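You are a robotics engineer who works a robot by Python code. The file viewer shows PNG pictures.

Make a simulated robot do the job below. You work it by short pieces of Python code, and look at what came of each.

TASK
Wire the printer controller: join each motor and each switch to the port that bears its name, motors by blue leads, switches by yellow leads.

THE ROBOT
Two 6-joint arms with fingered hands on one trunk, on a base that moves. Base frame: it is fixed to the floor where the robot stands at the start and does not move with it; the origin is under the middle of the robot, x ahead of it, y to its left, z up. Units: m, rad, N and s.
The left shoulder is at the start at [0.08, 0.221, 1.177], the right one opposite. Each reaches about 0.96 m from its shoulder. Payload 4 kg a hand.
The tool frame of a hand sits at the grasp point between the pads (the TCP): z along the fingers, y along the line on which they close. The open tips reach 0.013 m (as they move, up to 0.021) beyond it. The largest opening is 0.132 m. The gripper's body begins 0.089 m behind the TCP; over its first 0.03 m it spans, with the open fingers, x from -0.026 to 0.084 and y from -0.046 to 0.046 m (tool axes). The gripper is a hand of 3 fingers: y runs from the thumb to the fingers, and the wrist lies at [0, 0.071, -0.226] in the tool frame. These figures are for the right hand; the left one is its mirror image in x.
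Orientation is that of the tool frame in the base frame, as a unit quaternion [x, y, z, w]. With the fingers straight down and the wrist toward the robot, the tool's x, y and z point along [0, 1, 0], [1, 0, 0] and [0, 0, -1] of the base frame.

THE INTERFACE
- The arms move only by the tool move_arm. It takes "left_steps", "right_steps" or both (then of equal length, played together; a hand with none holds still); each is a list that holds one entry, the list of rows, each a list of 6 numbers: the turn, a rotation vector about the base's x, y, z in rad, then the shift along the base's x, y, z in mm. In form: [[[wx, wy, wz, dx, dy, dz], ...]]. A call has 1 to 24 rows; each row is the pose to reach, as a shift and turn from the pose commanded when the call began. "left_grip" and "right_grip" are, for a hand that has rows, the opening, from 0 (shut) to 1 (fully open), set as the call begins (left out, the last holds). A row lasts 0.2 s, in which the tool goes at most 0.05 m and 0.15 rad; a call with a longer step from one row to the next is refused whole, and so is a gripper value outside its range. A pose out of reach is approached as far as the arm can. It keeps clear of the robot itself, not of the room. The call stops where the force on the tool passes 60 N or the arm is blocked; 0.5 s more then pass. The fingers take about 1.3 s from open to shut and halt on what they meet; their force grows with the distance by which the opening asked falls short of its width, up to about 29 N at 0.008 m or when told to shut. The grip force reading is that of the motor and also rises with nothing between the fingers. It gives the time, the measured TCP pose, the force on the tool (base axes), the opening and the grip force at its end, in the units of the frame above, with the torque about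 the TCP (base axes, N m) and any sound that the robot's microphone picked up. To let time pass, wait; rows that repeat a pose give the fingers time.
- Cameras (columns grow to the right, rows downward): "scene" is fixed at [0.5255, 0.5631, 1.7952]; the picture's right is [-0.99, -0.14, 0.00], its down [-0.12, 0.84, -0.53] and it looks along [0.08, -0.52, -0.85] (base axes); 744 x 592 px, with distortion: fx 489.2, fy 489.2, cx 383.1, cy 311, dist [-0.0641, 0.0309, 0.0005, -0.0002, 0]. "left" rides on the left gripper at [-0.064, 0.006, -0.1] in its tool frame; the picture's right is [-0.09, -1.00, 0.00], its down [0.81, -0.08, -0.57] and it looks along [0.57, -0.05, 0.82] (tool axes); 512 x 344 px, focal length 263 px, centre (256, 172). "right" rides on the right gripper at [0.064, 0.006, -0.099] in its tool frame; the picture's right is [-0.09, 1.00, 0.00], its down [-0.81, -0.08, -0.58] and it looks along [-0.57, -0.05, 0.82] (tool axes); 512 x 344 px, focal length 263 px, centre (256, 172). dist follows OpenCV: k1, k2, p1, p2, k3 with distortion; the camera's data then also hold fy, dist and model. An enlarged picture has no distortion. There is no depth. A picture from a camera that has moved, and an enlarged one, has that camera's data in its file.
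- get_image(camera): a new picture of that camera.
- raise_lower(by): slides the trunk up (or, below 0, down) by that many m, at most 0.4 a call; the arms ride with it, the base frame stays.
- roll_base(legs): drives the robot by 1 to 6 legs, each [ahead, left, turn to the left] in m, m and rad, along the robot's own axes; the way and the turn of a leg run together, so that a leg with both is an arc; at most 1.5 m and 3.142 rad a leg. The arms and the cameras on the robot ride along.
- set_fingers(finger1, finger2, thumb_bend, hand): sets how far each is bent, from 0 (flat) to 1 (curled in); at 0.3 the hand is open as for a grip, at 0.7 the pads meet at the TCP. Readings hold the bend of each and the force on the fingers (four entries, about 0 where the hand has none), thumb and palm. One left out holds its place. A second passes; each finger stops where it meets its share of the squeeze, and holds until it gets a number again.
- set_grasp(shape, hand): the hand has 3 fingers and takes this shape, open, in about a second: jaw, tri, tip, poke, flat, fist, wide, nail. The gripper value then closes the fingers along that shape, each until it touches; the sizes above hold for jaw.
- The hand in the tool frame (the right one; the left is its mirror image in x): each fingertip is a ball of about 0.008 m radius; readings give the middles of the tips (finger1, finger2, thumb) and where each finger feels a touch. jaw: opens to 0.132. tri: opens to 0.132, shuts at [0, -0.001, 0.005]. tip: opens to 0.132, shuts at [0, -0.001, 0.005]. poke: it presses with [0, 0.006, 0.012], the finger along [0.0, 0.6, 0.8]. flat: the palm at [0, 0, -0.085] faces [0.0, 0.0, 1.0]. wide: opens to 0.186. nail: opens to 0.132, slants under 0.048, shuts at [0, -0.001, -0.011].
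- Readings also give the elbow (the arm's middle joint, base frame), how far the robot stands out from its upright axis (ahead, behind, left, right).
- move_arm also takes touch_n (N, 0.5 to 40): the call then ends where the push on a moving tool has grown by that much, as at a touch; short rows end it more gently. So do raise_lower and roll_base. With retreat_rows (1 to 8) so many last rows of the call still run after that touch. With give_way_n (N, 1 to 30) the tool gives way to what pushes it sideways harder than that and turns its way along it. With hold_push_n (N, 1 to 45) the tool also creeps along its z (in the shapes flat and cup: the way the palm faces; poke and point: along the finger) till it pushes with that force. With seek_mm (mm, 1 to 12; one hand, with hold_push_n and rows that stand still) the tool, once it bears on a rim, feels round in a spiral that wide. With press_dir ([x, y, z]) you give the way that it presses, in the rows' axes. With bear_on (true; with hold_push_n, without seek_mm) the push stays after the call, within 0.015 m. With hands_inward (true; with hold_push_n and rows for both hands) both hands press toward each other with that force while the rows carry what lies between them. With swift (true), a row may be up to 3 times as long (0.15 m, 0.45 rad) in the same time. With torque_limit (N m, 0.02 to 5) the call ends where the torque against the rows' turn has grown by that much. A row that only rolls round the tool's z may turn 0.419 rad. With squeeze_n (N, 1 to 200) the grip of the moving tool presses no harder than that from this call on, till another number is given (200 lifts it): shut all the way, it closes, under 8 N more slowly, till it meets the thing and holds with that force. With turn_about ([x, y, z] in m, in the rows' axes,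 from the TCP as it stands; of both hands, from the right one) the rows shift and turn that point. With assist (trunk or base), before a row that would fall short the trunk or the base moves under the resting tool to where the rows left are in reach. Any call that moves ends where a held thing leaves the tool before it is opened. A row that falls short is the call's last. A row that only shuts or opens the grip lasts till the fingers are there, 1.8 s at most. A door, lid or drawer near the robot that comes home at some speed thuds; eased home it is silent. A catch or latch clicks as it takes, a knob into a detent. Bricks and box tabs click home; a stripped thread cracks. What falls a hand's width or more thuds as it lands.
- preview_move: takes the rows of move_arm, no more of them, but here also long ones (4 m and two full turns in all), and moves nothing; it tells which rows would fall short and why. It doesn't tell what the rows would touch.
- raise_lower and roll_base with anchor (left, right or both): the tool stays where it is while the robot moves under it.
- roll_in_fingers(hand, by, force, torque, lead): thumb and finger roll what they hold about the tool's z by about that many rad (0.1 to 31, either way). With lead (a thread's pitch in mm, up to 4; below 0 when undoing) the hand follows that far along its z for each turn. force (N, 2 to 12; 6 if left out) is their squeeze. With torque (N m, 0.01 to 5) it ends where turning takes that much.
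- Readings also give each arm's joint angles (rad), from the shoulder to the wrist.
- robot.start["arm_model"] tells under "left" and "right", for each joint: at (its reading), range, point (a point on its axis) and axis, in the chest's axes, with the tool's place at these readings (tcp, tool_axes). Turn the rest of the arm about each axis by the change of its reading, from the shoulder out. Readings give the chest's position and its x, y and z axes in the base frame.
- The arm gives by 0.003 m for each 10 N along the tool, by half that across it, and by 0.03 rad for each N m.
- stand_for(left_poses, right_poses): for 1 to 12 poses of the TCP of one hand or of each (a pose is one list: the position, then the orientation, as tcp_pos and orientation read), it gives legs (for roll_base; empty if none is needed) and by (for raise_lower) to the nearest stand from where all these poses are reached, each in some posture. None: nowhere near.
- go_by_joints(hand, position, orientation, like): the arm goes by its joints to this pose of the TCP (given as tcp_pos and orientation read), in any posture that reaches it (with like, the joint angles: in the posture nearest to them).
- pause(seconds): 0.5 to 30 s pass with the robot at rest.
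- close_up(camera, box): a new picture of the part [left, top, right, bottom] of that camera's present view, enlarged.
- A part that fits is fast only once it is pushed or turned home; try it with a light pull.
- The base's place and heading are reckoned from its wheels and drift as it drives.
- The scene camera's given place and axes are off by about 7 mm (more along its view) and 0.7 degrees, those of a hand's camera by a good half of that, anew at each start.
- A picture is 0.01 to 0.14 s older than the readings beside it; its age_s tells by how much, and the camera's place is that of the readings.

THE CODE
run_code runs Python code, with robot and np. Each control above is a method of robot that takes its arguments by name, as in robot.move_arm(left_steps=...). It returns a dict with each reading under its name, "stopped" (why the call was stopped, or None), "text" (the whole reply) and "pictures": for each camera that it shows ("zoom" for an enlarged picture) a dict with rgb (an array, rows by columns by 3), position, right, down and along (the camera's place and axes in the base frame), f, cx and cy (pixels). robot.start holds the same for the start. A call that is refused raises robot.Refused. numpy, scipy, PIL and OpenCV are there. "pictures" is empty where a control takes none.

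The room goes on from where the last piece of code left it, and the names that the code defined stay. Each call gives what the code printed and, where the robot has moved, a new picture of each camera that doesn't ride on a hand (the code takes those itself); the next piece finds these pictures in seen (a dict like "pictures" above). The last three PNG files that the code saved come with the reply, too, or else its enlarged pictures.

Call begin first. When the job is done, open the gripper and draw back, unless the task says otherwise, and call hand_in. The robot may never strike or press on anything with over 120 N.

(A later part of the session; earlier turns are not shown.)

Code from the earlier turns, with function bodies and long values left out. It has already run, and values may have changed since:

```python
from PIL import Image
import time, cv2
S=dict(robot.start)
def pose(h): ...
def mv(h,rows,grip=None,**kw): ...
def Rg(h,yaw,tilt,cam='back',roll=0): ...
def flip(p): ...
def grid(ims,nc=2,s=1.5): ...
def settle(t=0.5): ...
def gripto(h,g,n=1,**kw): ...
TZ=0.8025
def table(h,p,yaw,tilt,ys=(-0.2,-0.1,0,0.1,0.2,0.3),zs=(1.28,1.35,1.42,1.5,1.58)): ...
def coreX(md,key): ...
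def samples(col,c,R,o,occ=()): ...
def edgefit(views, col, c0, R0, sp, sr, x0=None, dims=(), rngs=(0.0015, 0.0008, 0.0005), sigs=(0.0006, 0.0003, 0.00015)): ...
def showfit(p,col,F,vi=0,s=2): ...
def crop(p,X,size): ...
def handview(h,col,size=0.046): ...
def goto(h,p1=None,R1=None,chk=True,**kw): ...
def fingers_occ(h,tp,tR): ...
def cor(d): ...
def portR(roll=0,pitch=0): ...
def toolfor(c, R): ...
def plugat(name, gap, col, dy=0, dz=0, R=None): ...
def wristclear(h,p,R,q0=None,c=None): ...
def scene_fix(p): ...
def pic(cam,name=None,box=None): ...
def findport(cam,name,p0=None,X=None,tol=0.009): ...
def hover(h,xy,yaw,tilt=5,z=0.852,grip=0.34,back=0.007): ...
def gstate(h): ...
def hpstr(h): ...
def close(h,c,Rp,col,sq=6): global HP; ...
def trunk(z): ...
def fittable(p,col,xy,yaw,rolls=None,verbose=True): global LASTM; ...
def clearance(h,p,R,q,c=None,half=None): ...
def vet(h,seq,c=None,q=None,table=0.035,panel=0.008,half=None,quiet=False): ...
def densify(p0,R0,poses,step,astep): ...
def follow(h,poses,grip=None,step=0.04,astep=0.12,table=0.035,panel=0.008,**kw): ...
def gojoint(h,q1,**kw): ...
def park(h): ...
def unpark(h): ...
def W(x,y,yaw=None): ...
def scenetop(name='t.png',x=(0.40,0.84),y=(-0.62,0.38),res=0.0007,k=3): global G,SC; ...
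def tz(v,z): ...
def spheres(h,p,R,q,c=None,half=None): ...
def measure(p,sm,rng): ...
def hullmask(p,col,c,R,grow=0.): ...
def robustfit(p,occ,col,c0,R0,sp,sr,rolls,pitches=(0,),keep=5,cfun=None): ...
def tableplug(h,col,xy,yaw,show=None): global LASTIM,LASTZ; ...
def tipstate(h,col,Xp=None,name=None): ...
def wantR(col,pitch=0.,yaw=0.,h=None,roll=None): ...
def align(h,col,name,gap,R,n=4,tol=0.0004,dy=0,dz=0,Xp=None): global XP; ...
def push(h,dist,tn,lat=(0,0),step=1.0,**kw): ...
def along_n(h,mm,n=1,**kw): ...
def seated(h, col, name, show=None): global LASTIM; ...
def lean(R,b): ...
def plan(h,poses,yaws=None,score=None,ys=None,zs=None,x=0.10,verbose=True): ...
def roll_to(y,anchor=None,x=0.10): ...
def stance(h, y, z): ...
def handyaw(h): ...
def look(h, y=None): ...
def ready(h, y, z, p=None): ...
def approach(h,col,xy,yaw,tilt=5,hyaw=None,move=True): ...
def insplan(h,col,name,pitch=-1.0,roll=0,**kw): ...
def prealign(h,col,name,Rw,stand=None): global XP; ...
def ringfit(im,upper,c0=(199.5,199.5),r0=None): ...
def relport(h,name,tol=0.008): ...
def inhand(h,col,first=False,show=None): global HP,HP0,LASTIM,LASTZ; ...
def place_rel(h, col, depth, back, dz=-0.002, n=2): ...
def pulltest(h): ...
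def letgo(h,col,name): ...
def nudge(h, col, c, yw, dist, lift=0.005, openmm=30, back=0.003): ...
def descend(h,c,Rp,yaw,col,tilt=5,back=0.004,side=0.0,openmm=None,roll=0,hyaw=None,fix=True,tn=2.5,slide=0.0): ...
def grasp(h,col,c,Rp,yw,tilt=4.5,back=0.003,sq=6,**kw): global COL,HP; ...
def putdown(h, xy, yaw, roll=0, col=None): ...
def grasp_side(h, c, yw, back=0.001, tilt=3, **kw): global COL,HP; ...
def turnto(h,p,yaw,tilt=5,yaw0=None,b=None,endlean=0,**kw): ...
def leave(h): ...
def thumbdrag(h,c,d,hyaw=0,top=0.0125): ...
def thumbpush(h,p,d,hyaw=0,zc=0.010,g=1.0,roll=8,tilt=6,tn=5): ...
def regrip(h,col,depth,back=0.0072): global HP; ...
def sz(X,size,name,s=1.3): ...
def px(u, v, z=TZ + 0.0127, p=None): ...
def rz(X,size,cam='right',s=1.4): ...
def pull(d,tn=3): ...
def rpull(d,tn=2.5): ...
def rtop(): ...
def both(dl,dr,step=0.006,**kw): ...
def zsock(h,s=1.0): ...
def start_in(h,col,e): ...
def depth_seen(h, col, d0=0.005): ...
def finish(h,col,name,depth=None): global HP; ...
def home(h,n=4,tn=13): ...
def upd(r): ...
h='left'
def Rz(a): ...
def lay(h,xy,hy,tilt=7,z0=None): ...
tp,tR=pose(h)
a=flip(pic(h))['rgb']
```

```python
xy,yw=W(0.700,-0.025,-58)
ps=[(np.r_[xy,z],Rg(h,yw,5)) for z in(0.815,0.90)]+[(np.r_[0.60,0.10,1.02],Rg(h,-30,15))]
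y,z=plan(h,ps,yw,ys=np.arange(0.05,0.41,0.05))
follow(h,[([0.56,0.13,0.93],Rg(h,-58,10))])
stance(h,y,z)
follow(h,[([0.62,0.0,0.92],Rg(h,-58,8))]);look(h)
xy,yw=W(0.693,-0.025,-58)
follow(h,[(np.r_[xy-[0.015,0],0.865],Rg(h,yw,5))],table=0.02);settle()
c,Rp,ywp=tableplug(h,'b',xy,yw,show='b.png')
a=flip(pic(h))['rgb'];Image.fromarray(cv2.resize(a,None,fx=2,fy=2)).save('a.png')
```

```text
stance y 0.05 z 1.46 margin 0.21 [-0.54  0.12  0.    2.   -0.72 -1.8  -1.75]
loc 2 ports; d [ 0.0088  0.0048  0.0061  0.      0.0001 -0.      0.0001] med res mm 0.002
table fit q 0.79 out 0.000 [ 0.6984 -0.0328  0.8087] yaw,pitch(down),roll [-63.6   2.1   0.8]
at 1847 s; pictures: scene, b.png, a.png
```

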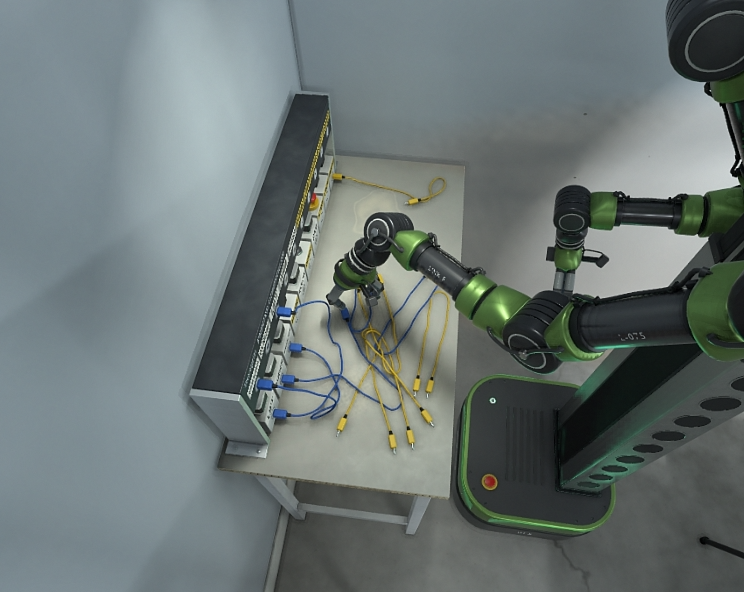

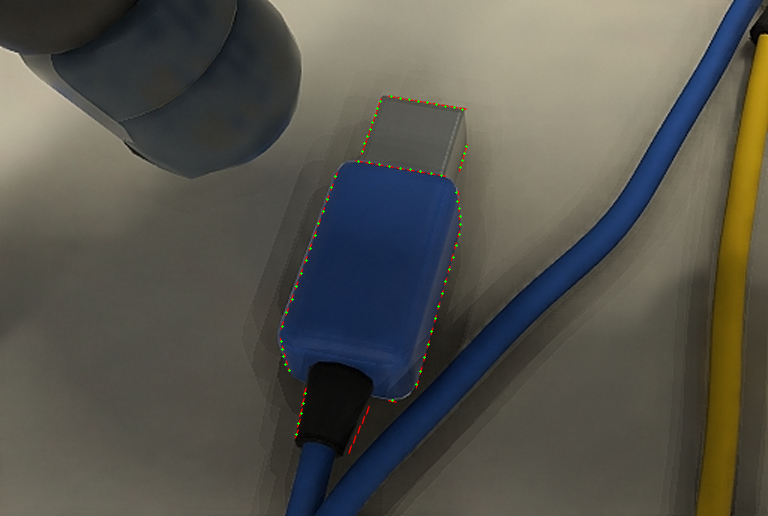

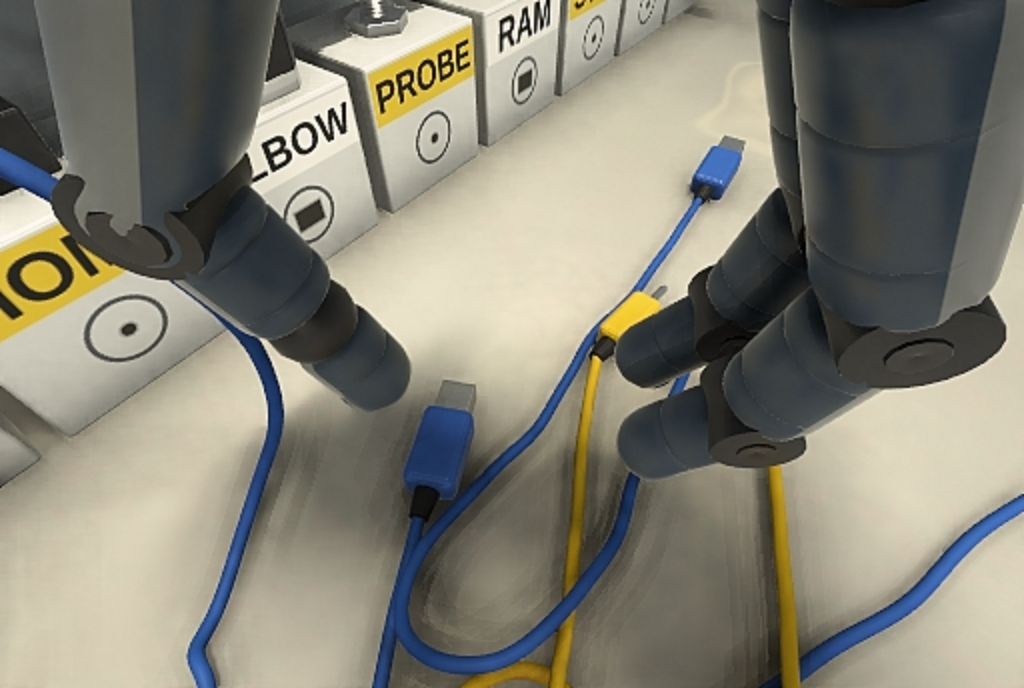

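```python
c,Rp,ywp=nudge(h,'b',c,ywp,0.014,lift=0.005,openmm=26,back=0.002)
a=flip(pic(h))['rgb'];Image.fromarray(grid([cv2.resize(a,None,fx=1.5,fy=1.5),LASTIM],2,1)).save('a.png')
```

```text
table fit q 0.74 out 0.000 [ 0.7105 -0.0251  0.8087] yaw,pitch(down),roll [-57.1   2.3   0.1]
at 1859 s; pictures: scene, a.png
```

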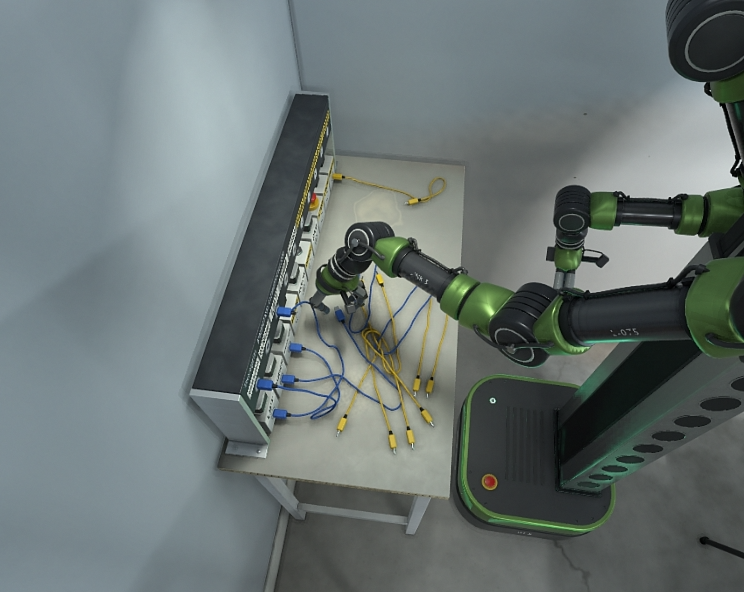

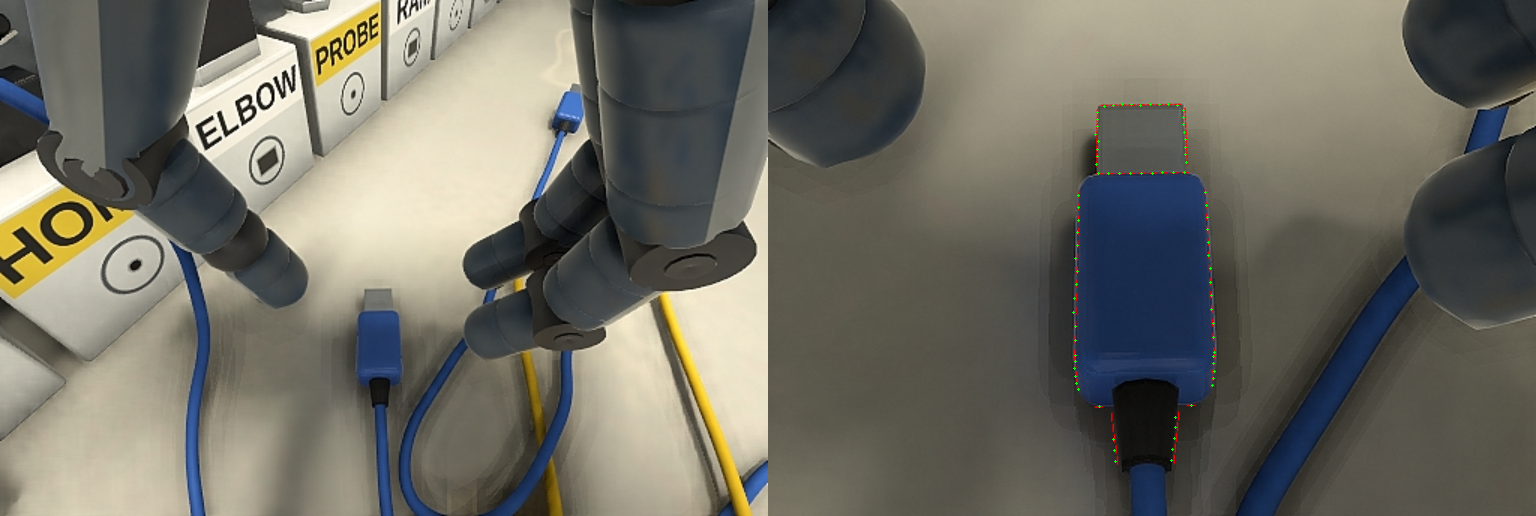

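```python
grasp(h,'b',c,Rp,ywp,back=0.002,side=-0.0025,openmm=25)
```

```text
down: err [ 0.8 -1. ] z-TZ 15.8 F [0.08, -0.07, 1.13] [0.0, 0.0, 0.0, 0.1, 0.1, 0.0] touched
t 1872.4 w 0.0132 ff [3.1, 3.4, 0.0, 0.1, 6.6, 0.1] tips [[-0.0119, 0.0162, 0.0048], [0.0122, 0.0135, 0.0049], [-0.0002, -0.0147, 0.0039]] touch [[-0.0096, 0.0096, 0.005], [0.0122, 0.0082, 0.0056], [-0.0005, -0.0082, 0.0051]]
q 0.66 out 0.002 in hand: fwd,left,up [ 0.6 -1.  -9.4] yaw 3.8 pitch(down) 4.8 roll 1.3
at 1872 s; pictures: scene, a.png
```

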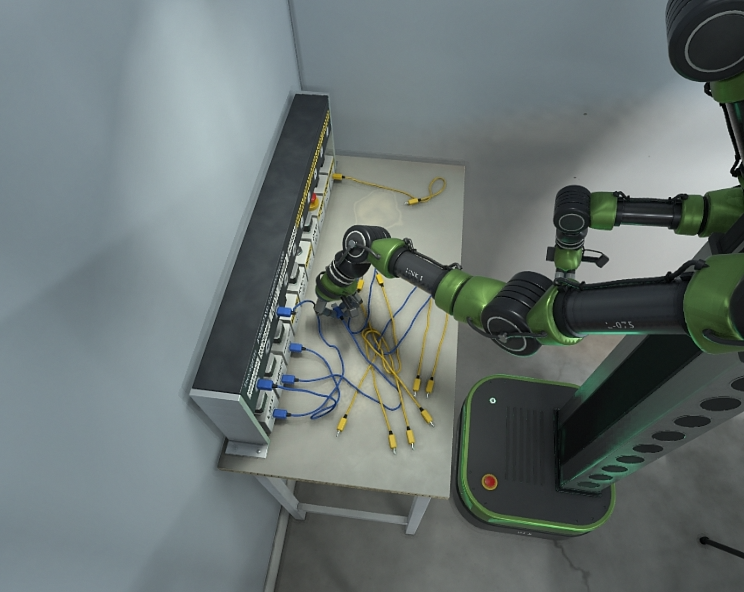

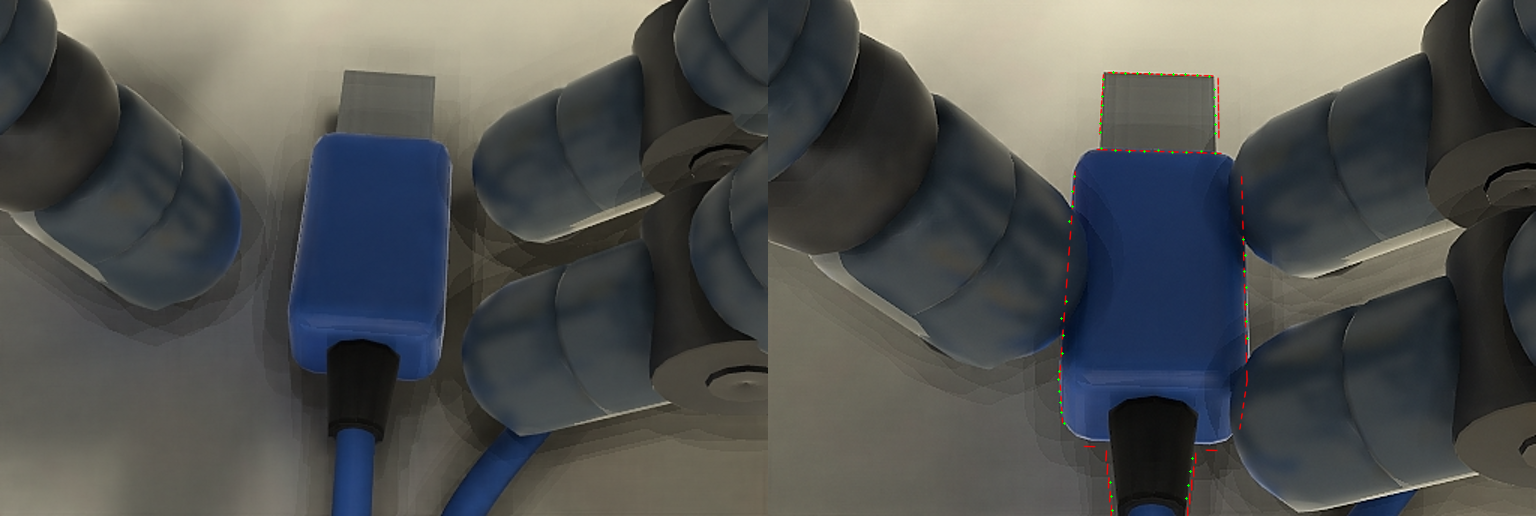

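```python
tp,tR=pose(h)
follow(h,[([0.725,-0.072,TZ+0.035],tR)],table=0.015,panel=0.003,step=0.008,touch_n=3);settle();gstate(h);print(S['left_mean force'])
sz([0.60,0.10,0.82],0.3,'b.png');
```

```text
t 1875.5 w 0.0132 ff [3.0, 3.4, 0.0, 0.0, 6.4, 0.1] tips [[-0.0119, 0.0162, 0.0048], [0.0122, 0.0135, 0.0049], [-0.0002, -0.0147, 0.0039]] touch [[-0.0102, 0.0105, 0.0054], [0.0116, 0.0085, 0.0059], [-0.0006, -0.0081, 0.0054]]
[-0.15, 0.05, -0.37]
at 1875 s; pictures: scene, b.png
```

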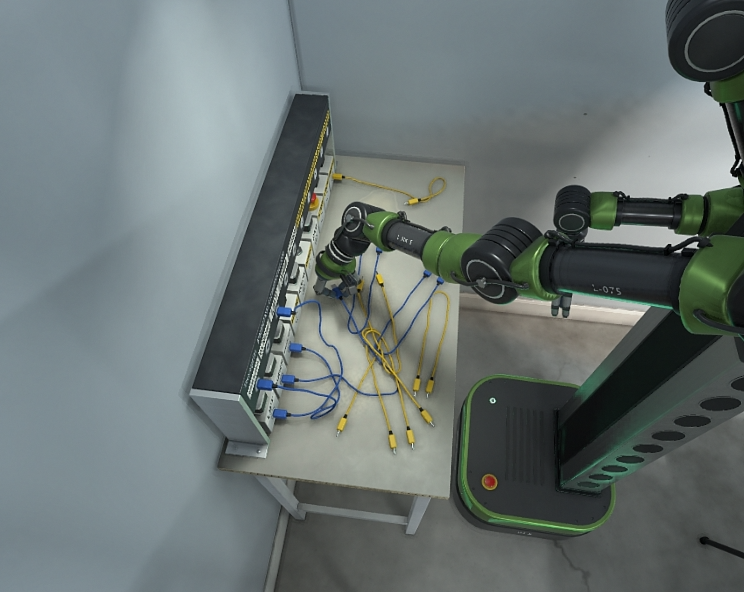

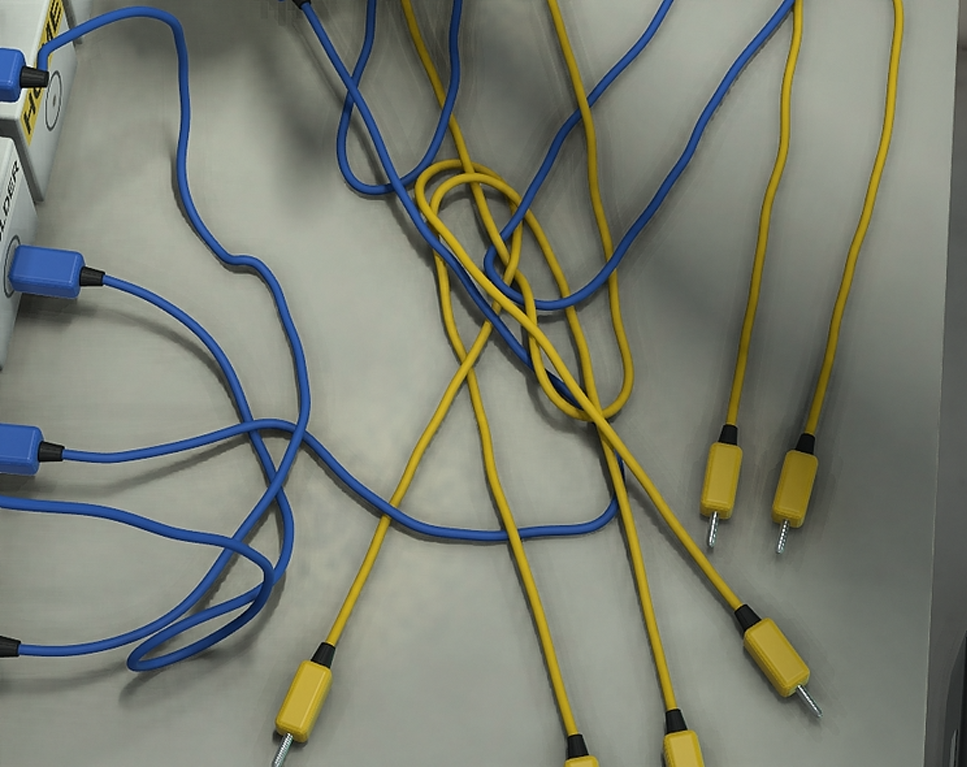

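```python
sz([0.60,0.075,0.81],0.16,'b.png',s=1.7);
```

```text
at 1875 s; pictures: b.png
```

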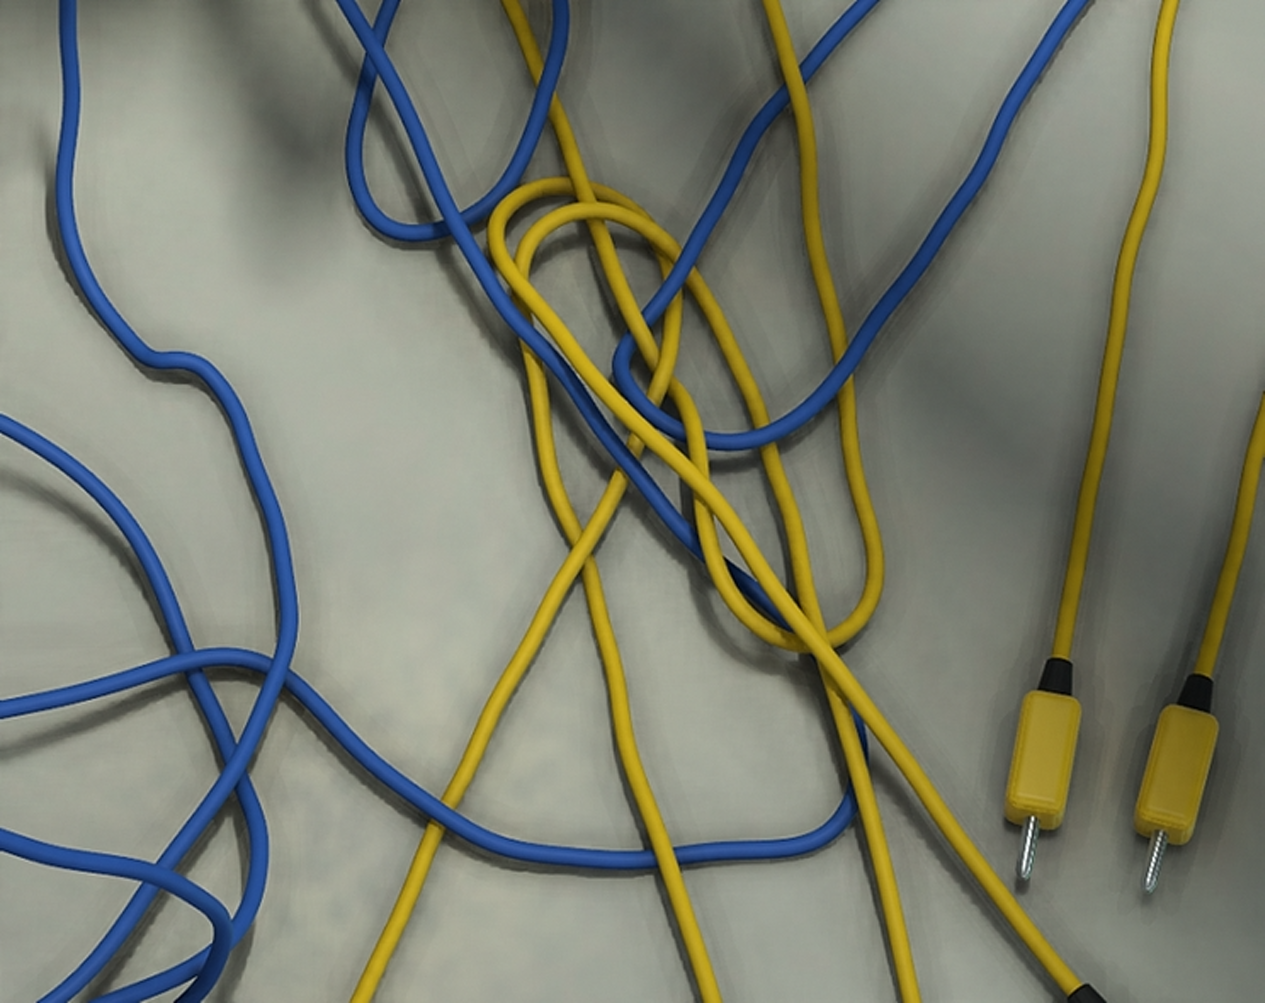

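```python
tp,tR=pose(h)
c,Rp,ywp=putdown(h,[0.722,-0.070],-58,col='b')
grasp(h,'b',c,Rp,ywp,back=0.003)
```

```text
table fit q 0.73 out 0.001 [ 0.7227 -0.0719  0.8089] yaw,pitch(down),roll [-58.    2.7  -3.2]
Traceback (most recent call last):
  File "code214", line 3, in <module>
    grasp(h,'b',c,Rp,ywp,back=0.003)
    ~~~~~^^^^^^^^^^^^^^^^^^^^^^^^^^^
  File "code89", line 28, in grasp
    descend(h,c,Rp,yw,col,tilt=tilt,back=back,**kw)
    ~~~~~~~^^^^^^^^^^^^^^^^^^^^^^^^^^^^^^^^^^^^^^^^
  File "code89", line 10, in descend
    low=tgt.copy();low[2]=TZ+0.014;vet(h,[(low,R)],table=-1,panel=0.001)
                                   ~~~^^^^^^^^^^^^^^^^^^^^^^^^^^^^^^^^^^
  File "code61", line 23, in vet
    if e>0.003 or np.abs(q1-q).max()>0.7: raise RuntimeError('unreachable %s %s e=%.4f q=%s'%(h,p.round(3),e,q1.round(2)))
                                          ^^^^^^^^^^^^^^^^^^^^^^^^^^^^^^^^^^^^^^^^^^^^^^^^^^^^^^^^^^^^^^^^^^^^^^^^^^^^^^^^
RuntimeError: unreachable left [ 0.721 -0.069  0.816] e=0.0055 q=[-0.63  0.81  0.    0.3  -0.8  -0.92 -1.48]
at 1890 s; pictures: scene, 3051_zoom.png
```

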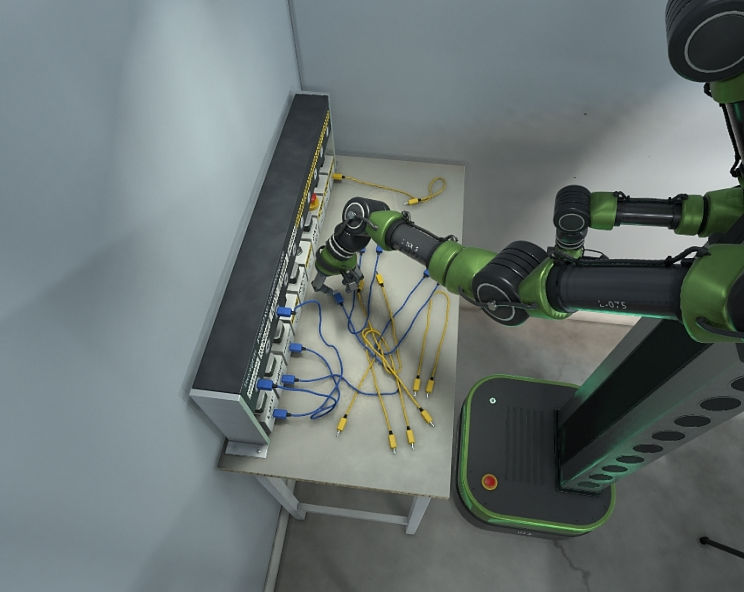

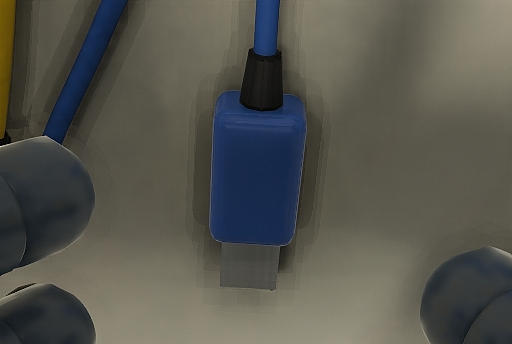

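```python
stance(h,S['robot x, y, heading'][1],1.41)
c,Rp,ywp=tableplug(h,'b',c,ywp)
grasp(h,'b',c,Rp,ywp,back=0.003)
```

```text
table fit q 0.69 out 0.000 [ 0.7226 -0.0717  0.8091] yaw,pitch(down),roll [-58.    2.8  -4.8]
down: err [-0.1  0.6] z-TZ 12.9 F [0.58, 0.19, 1.21] [0.9, 0.1, 0.1, 0.0, 0.0, 0.0] touched
t 1904.7 w 0.013 ff [3.3, 2.7, 0.0, 0.1, 6.1, 0.0] tips [[-0.0119, 0.0161, 0.0055], [0.0123, 0.0163, 0.0051], [-0.0002, -0.0146, 0.0037]] touch [[-0.0114, 0.0093, 0.005], [0.0115, 0.0102, 0.0053], [-0.0001, -0.0076, 0.0045]]
q 0.66 out 0.000 in hand: fwd,left,up [-0.6 -2.2 -6.1] yaw -1.8 pitch(down) 5.4 roll -0.9
at 1905 s; pictures: scene, a.png
```

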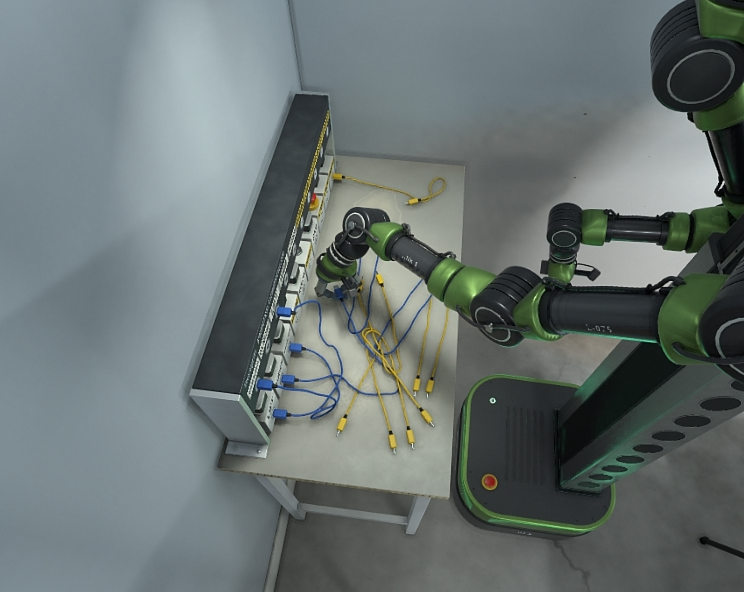

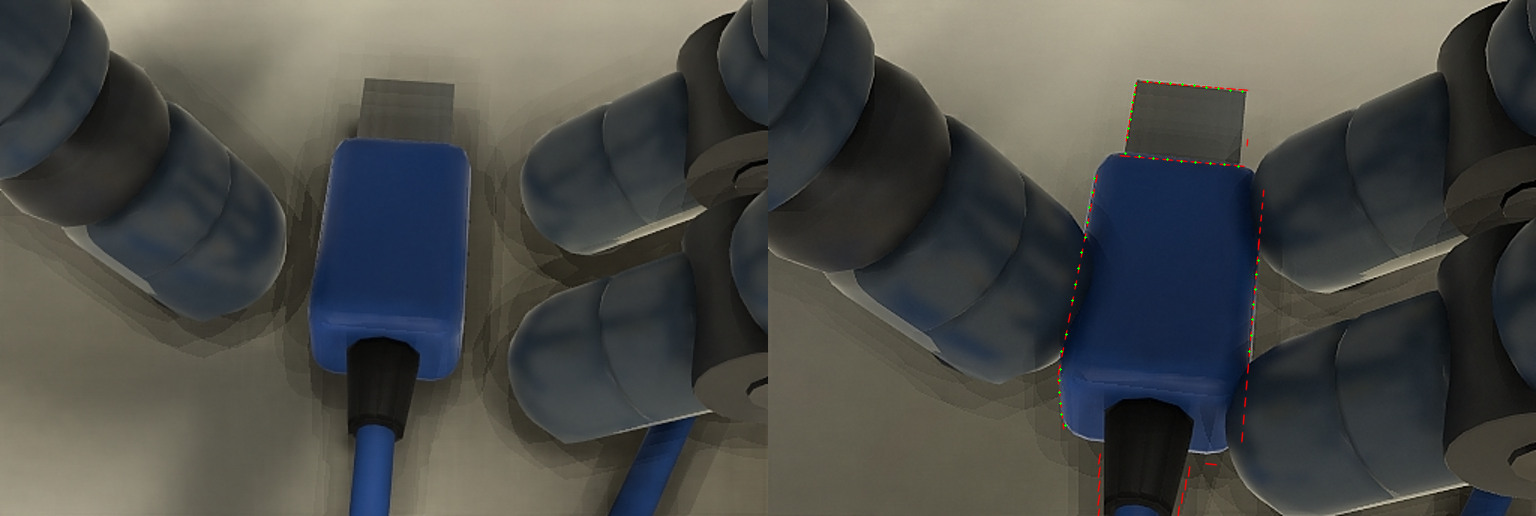

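```python
follow(h,[([0.712,-0.045,0.875],Rg(h,-52,8))],table=0.015,panel=0.003,step=0.012,touch_n=3)
stance(h,S['robot x, y, heading'][1],1.52)
follow(h,[([0.705,-0.005,0.925],Rg(h,-42,10))],table=0.015,panel=0.003,step=0.012,touch_n=3);settle();gstate(h);print(S['left_mean force'])
sz([0.62,0.075,0.83],0.22,'b.png',s=1.4);
```

```text
t 1913.6 w 0.013 ff [3.0, 2.9, 0.1, 0.0, 6.0, 0.0] tips [[-0.0119, 0.0161, 0.0055], [0.0123, 0.0163, 0.0051], [-0.0002, -0.0146, 0.0037]] touch [[-0.0113, 0.0084, 0.0049], [0.0122, 0.0104, 0.0049], [0.0004, -0.006, 0.0038]]
[-0.05, -0.36, -0.05]
at 1914 s; pictures: scene, b.png
```

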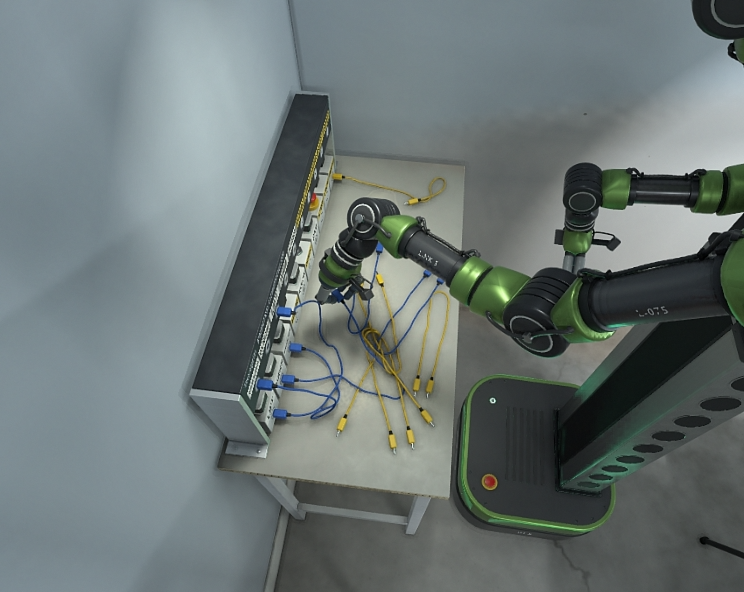

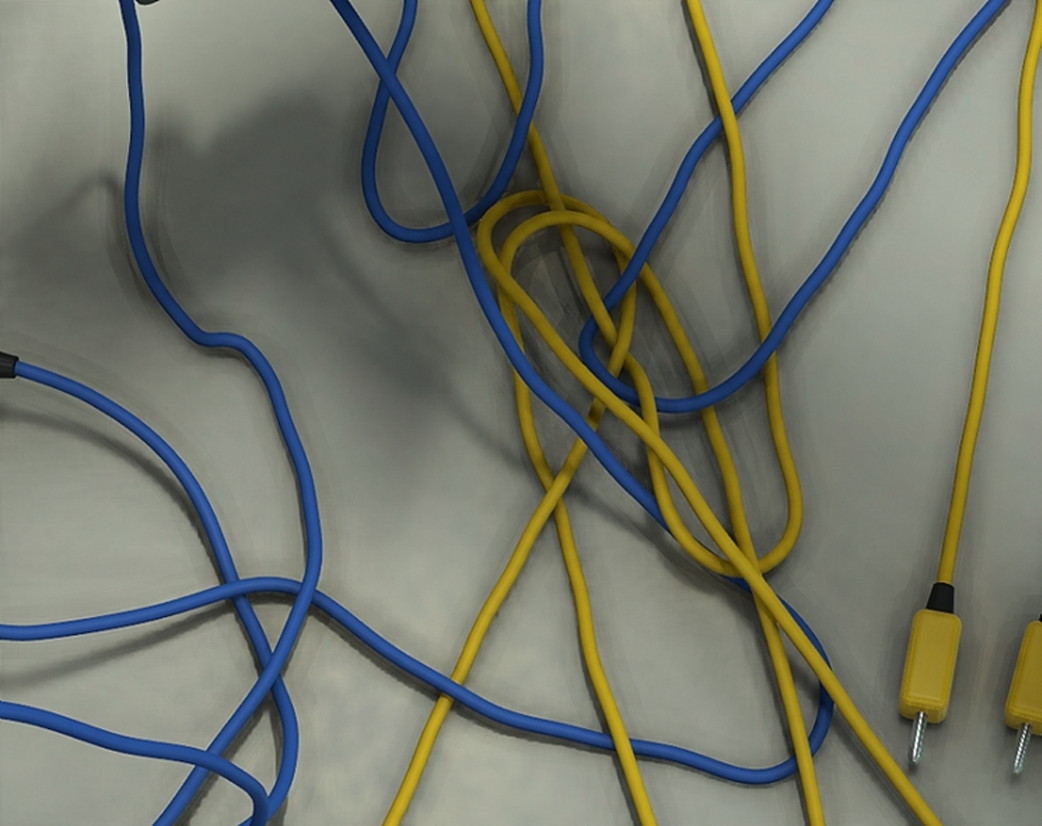

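```python
stance(h,S['robot x, y, heading'][1],1.58)
follow(h,[([0.705,0.015,0.99],Rg(h,-35,15)),([0.705,0.08,1.04],Rg(h,-20,20))],table=0.015,panel=0.003,step=0.012,touch_n=3);settle();gstate(h);print(S['left_mean force'])
sz([0.62,0.12,0.83],0.25,'b.png',s=1.4);
```

```text
t 1922.9 w 0.013 ff [3.0, 2.9, 0.1, 0.0, 5.8, 0.1] tips [[-0.0119, 0.0161, 0.0055], [0.0123, 0.0163, 0.0051], [-0.0002, -0.0146, 0.0037]] touch [[-0.0112, 0.0087, 0.0049], [0.0119, 0.0097, 0.0045], [-0.0002, -0.0073, 0.004]]
[0.26, -0.07, -0.07]
at 1923 s; pictures: scene, b.png
```

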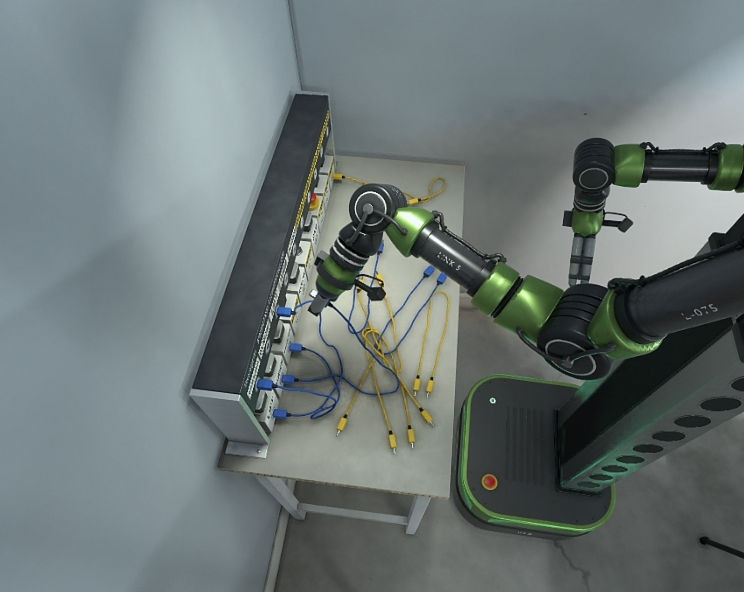

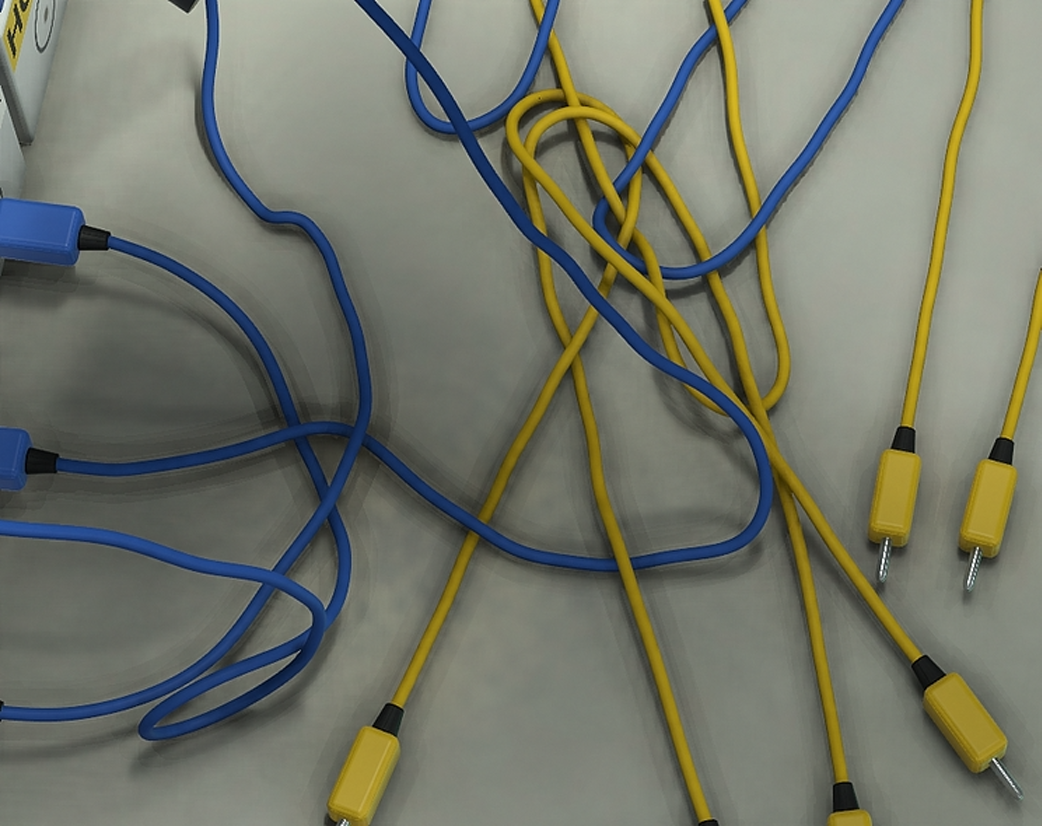

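```python
for p,yy in (([0.58,0.17,1.07],-50),([0.45,0.26,1.0],-80),([0.38,0.33,0.87],-90),([0.47,0.44,0.86],-90),([0.60,0.48,0.87],-80),([0.52,0.33,0.815],-100)):
    table(h,np.array(p),yy,8,ys=(0.05,0.15,0.2,0.25,0.3,0.35,0.4),zs=(1.42,1.5,1.58))
```

```text
left [0.58 0.17 1.07] -50 8   y: (0.05, 0.15, 0.2, 0.25, 0.3, 0.35, 0.4)
1.42  0.12  0.06  0.05  0.04  0.04  0.05  0.08
1.5  0.33  0.25  0.21  0.20  0.19  0.19  0.22
1.58  0.54  0.43  0.39  0.36  0.35  0.35  0.38
left [0.45 0.26 1.  ] -80 8   y: (0.05, 0.15, 0.2, 0.25, 0.3, 0.35, 0.4)
1.42  0.01  0.05  0.11  0.19  0.29  0.27  0.26
1.5  0.04  0.23  0.28  0.36  0.45  0.47  0.45
1.58  0.04  0.45  0.50  0.56  0.65  0.67  0.63
left [0.38 0.33 0.87] -90 8   y: (0.05, 0.15, 0.2, 0.25, 0.3, 0.35, 0.4)
1.42    -     -   0.25  0.29  0.34  0.42  0.51
1.5    -     -   0.45  0.53  0.58  0.65  0.74
1.58    -     -   0.41  0.55  0.68  0.78  0.77
left [0.47 0.44 0.86] -90 8   y: (0.05, 0.15, 0.2, 0.25, 0.3, 0.35, 0.4)
1.42    -     -     -     -   0.14  0.36  0.49
1.5    -     -     -     -   0.15  0.42  0.63
1.58    -     -     -     -   0.17  0.48  0.55
left [0.6  0.48 0.87] -80 8   y: (0.05, 0.15, 0.2, 0.25, 0.3, 0.35, 0.4)
1.42    -     -     -   0.00  0.15  0.30  0.44
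1.5    -     -     -     -   0.17  0.35  0.51
1.58    -     -     -     -   0.19  0.42  0.55
left [0.52  0.33  0.815] -100 8   y: (0.05, 0.15, 0.2, 0.25, 0.3, 0.35, 0.4)
1.42    -     -     -   0.07  0.25  0.41  0.54
1.5    -     -     -   0.07  0.30  0.48  0.63
1.58    -     -     -   0.07  0.33  0.36  0.39
at 1923 s; pictures: none, as the robot has not moved
```

```python
follow(h,[([0.60,0.15,1.075],Rg(h,-45,15))],table=0.015,panel=0.003,step=0.015,touch_n=3)
stance(h,0.37,1.56)
follow(h,[([0.46,0.25,1.02],Rg(h,-75,10)),([0.39,0.31,0.91],Rg(h,-90,8))],table=0.015,panel=0.003,step=0.015,touch_n=3);settle();gstate(h);print(S['left_mean force'])
sz([0.57,0.22,0.83],0.32,'b.png',s=1.4);
```

```text
t 1952.4 w 0.0128 ff [2.9, 3.0, 0.0, 0.0, 5.9, 0.0] tips [[-0.0108, 0.0152, 0.0048], [0.0123, 0.0163, 0.0051], [-0.0002, -0.0146, 0.0037]] touch [[-0.0109, 0.0084, 0.005], [0.0119, 0.0098, 0.0043], [-0.0008, -0.0083, 0.004]]
[0.38, -0.2, 0.0]
at 1952 s; pictures: scene, b.png
```

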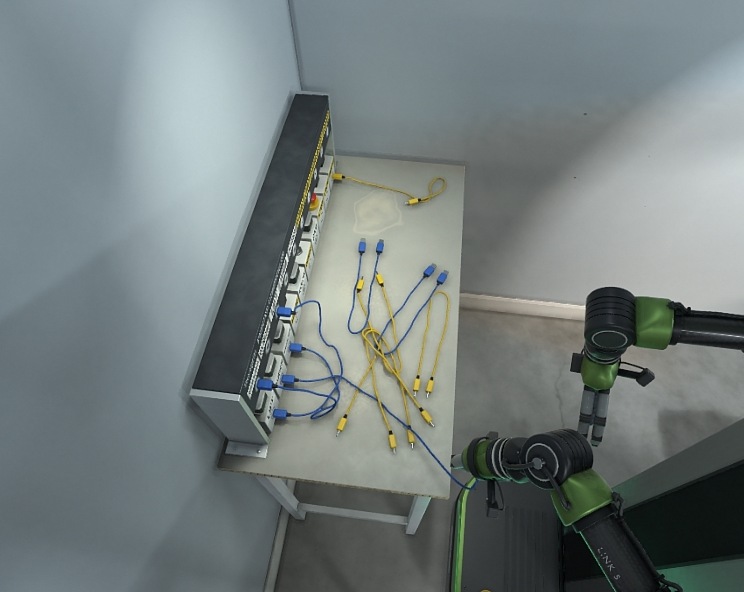

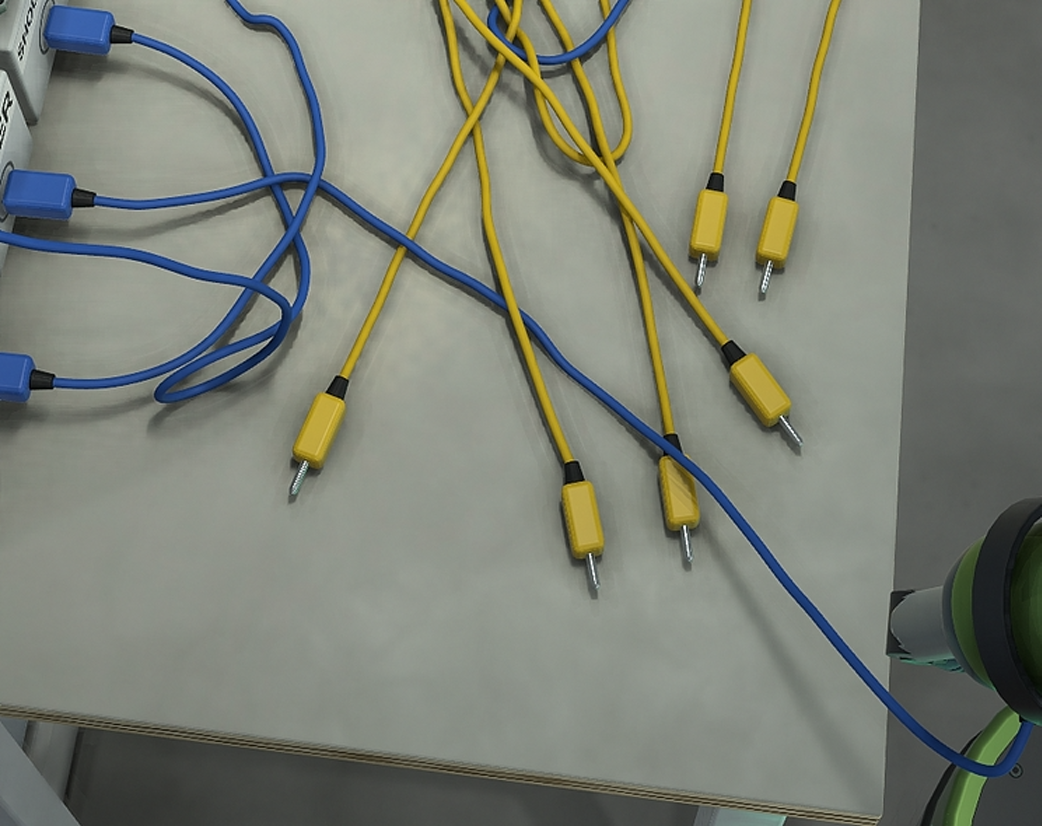

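```python
follow(h,[([0.425,0.36,0.89],Rg(h,-98,8)),([0.48,0.405,0.885],Rg(h,-100,8))],table=0.015,panel=0.003,step=0.012,touch_n=3);settle();print(S['left_mean force'])
a=sz([0.57,0.24,0.83],0.32,None,s=1.0)
follow(h,[([0.55,0.44,0.89],Rg(h,-96,8))],table=0.015,panel=0.003,step=0.012,touch_n=3);settle();gstate(h);print(S['left_mean force'])
b=sz([0.57,0.24,0.83],0.32,None,s=1.0);Image.fromarray(grid([a,b],2,1)).save('b.png')
```

```text
[0.1, -0.16, -0.26]
t 1963.0 w 0.0126 ff [2.3, 3.0, 0.0, 0.0, 5.4, 0.0] tips [[-0.0121, 0.0166, 0.005], [0.0123, 0.0163, 0.0051], [-0.0002, -0.0146, 0.0037]] touch [[-0.0108, 0.0094, 0.0052], [0.0128, 0.0102, 0.0048], [-0.0002, -0.0082, 0.0042]]
[0.06, 0.41, 0.06]
at 1963 s; pictures: scene, b.png
```

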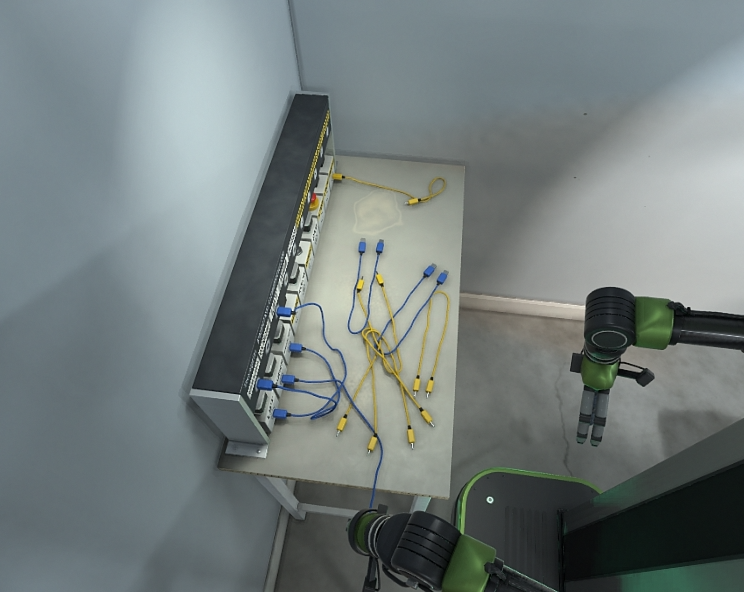

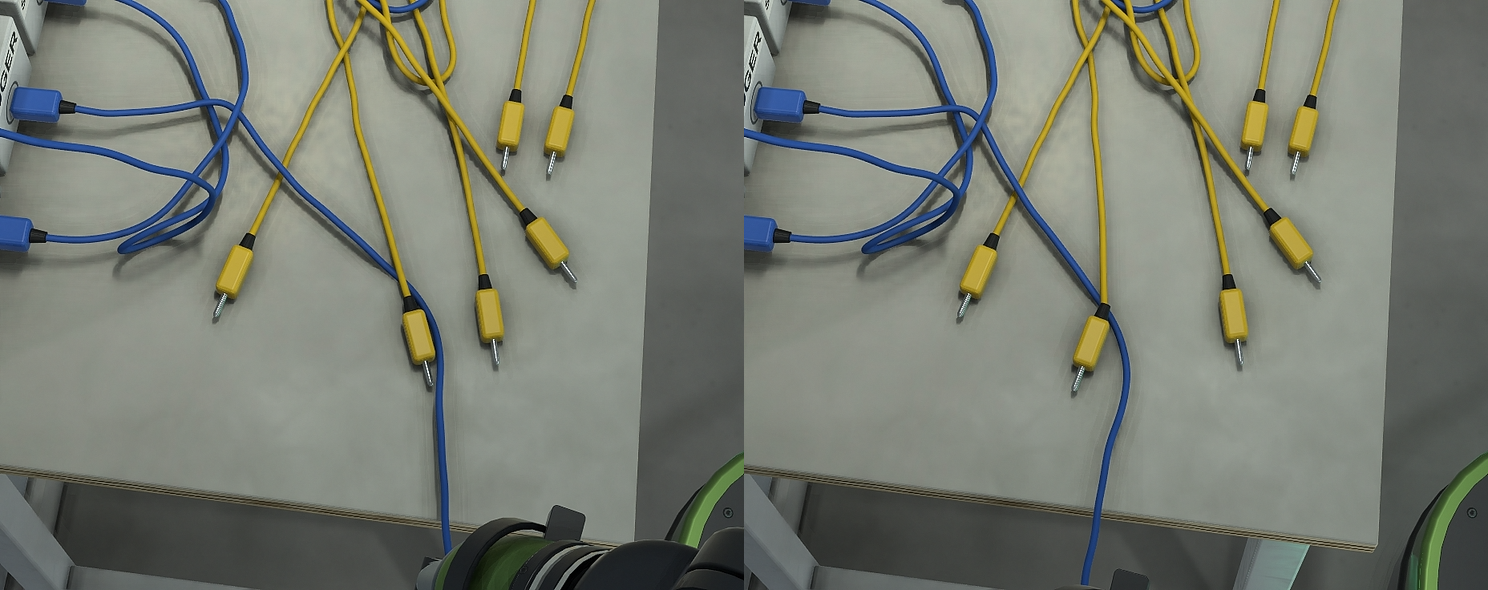

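```python
h='right'
table(h,np.r_[0.58,0.255,0.815],80,5,ys=(0.37,),zs=(1.5,1.56))
unpark('right')
follow(h,[([0.58,0.10,1.02],Rg(h,0,22))],grip=0.36)
turnto(h,[0.585,0.20,0.93],78,6)
follow(h,[([0.585,0.245,0.862],Rg(h,78,5))],table=0.02);settle()
a=flip(pic(h))['rgb'];Image.fromarray(cv2.resize(a,None,fx=2,fy=2)).save('a.png');gstate('left')
```

```text
right [0.58  0.255 0.815] 80 5   y: (0.37,)
1.5  0.51
1.56  0.47
t 1974.0 w 0.013 ff [3.4, 3.0, 0.0, 0.0, 6.2, 0.0] tips [[-0.0127, 0.0153, 0.0046], [0.0123, 0.0163, 0.0051], [-0.0002, -0.0146, 0.0037]] touch [[-0.0111, 0.0095, 0.0049], [0.012, 0.0104, 0.0054], [0.0004, -0.008, 0.0036]]
at 1974 s; pictures: scene, a.png
```

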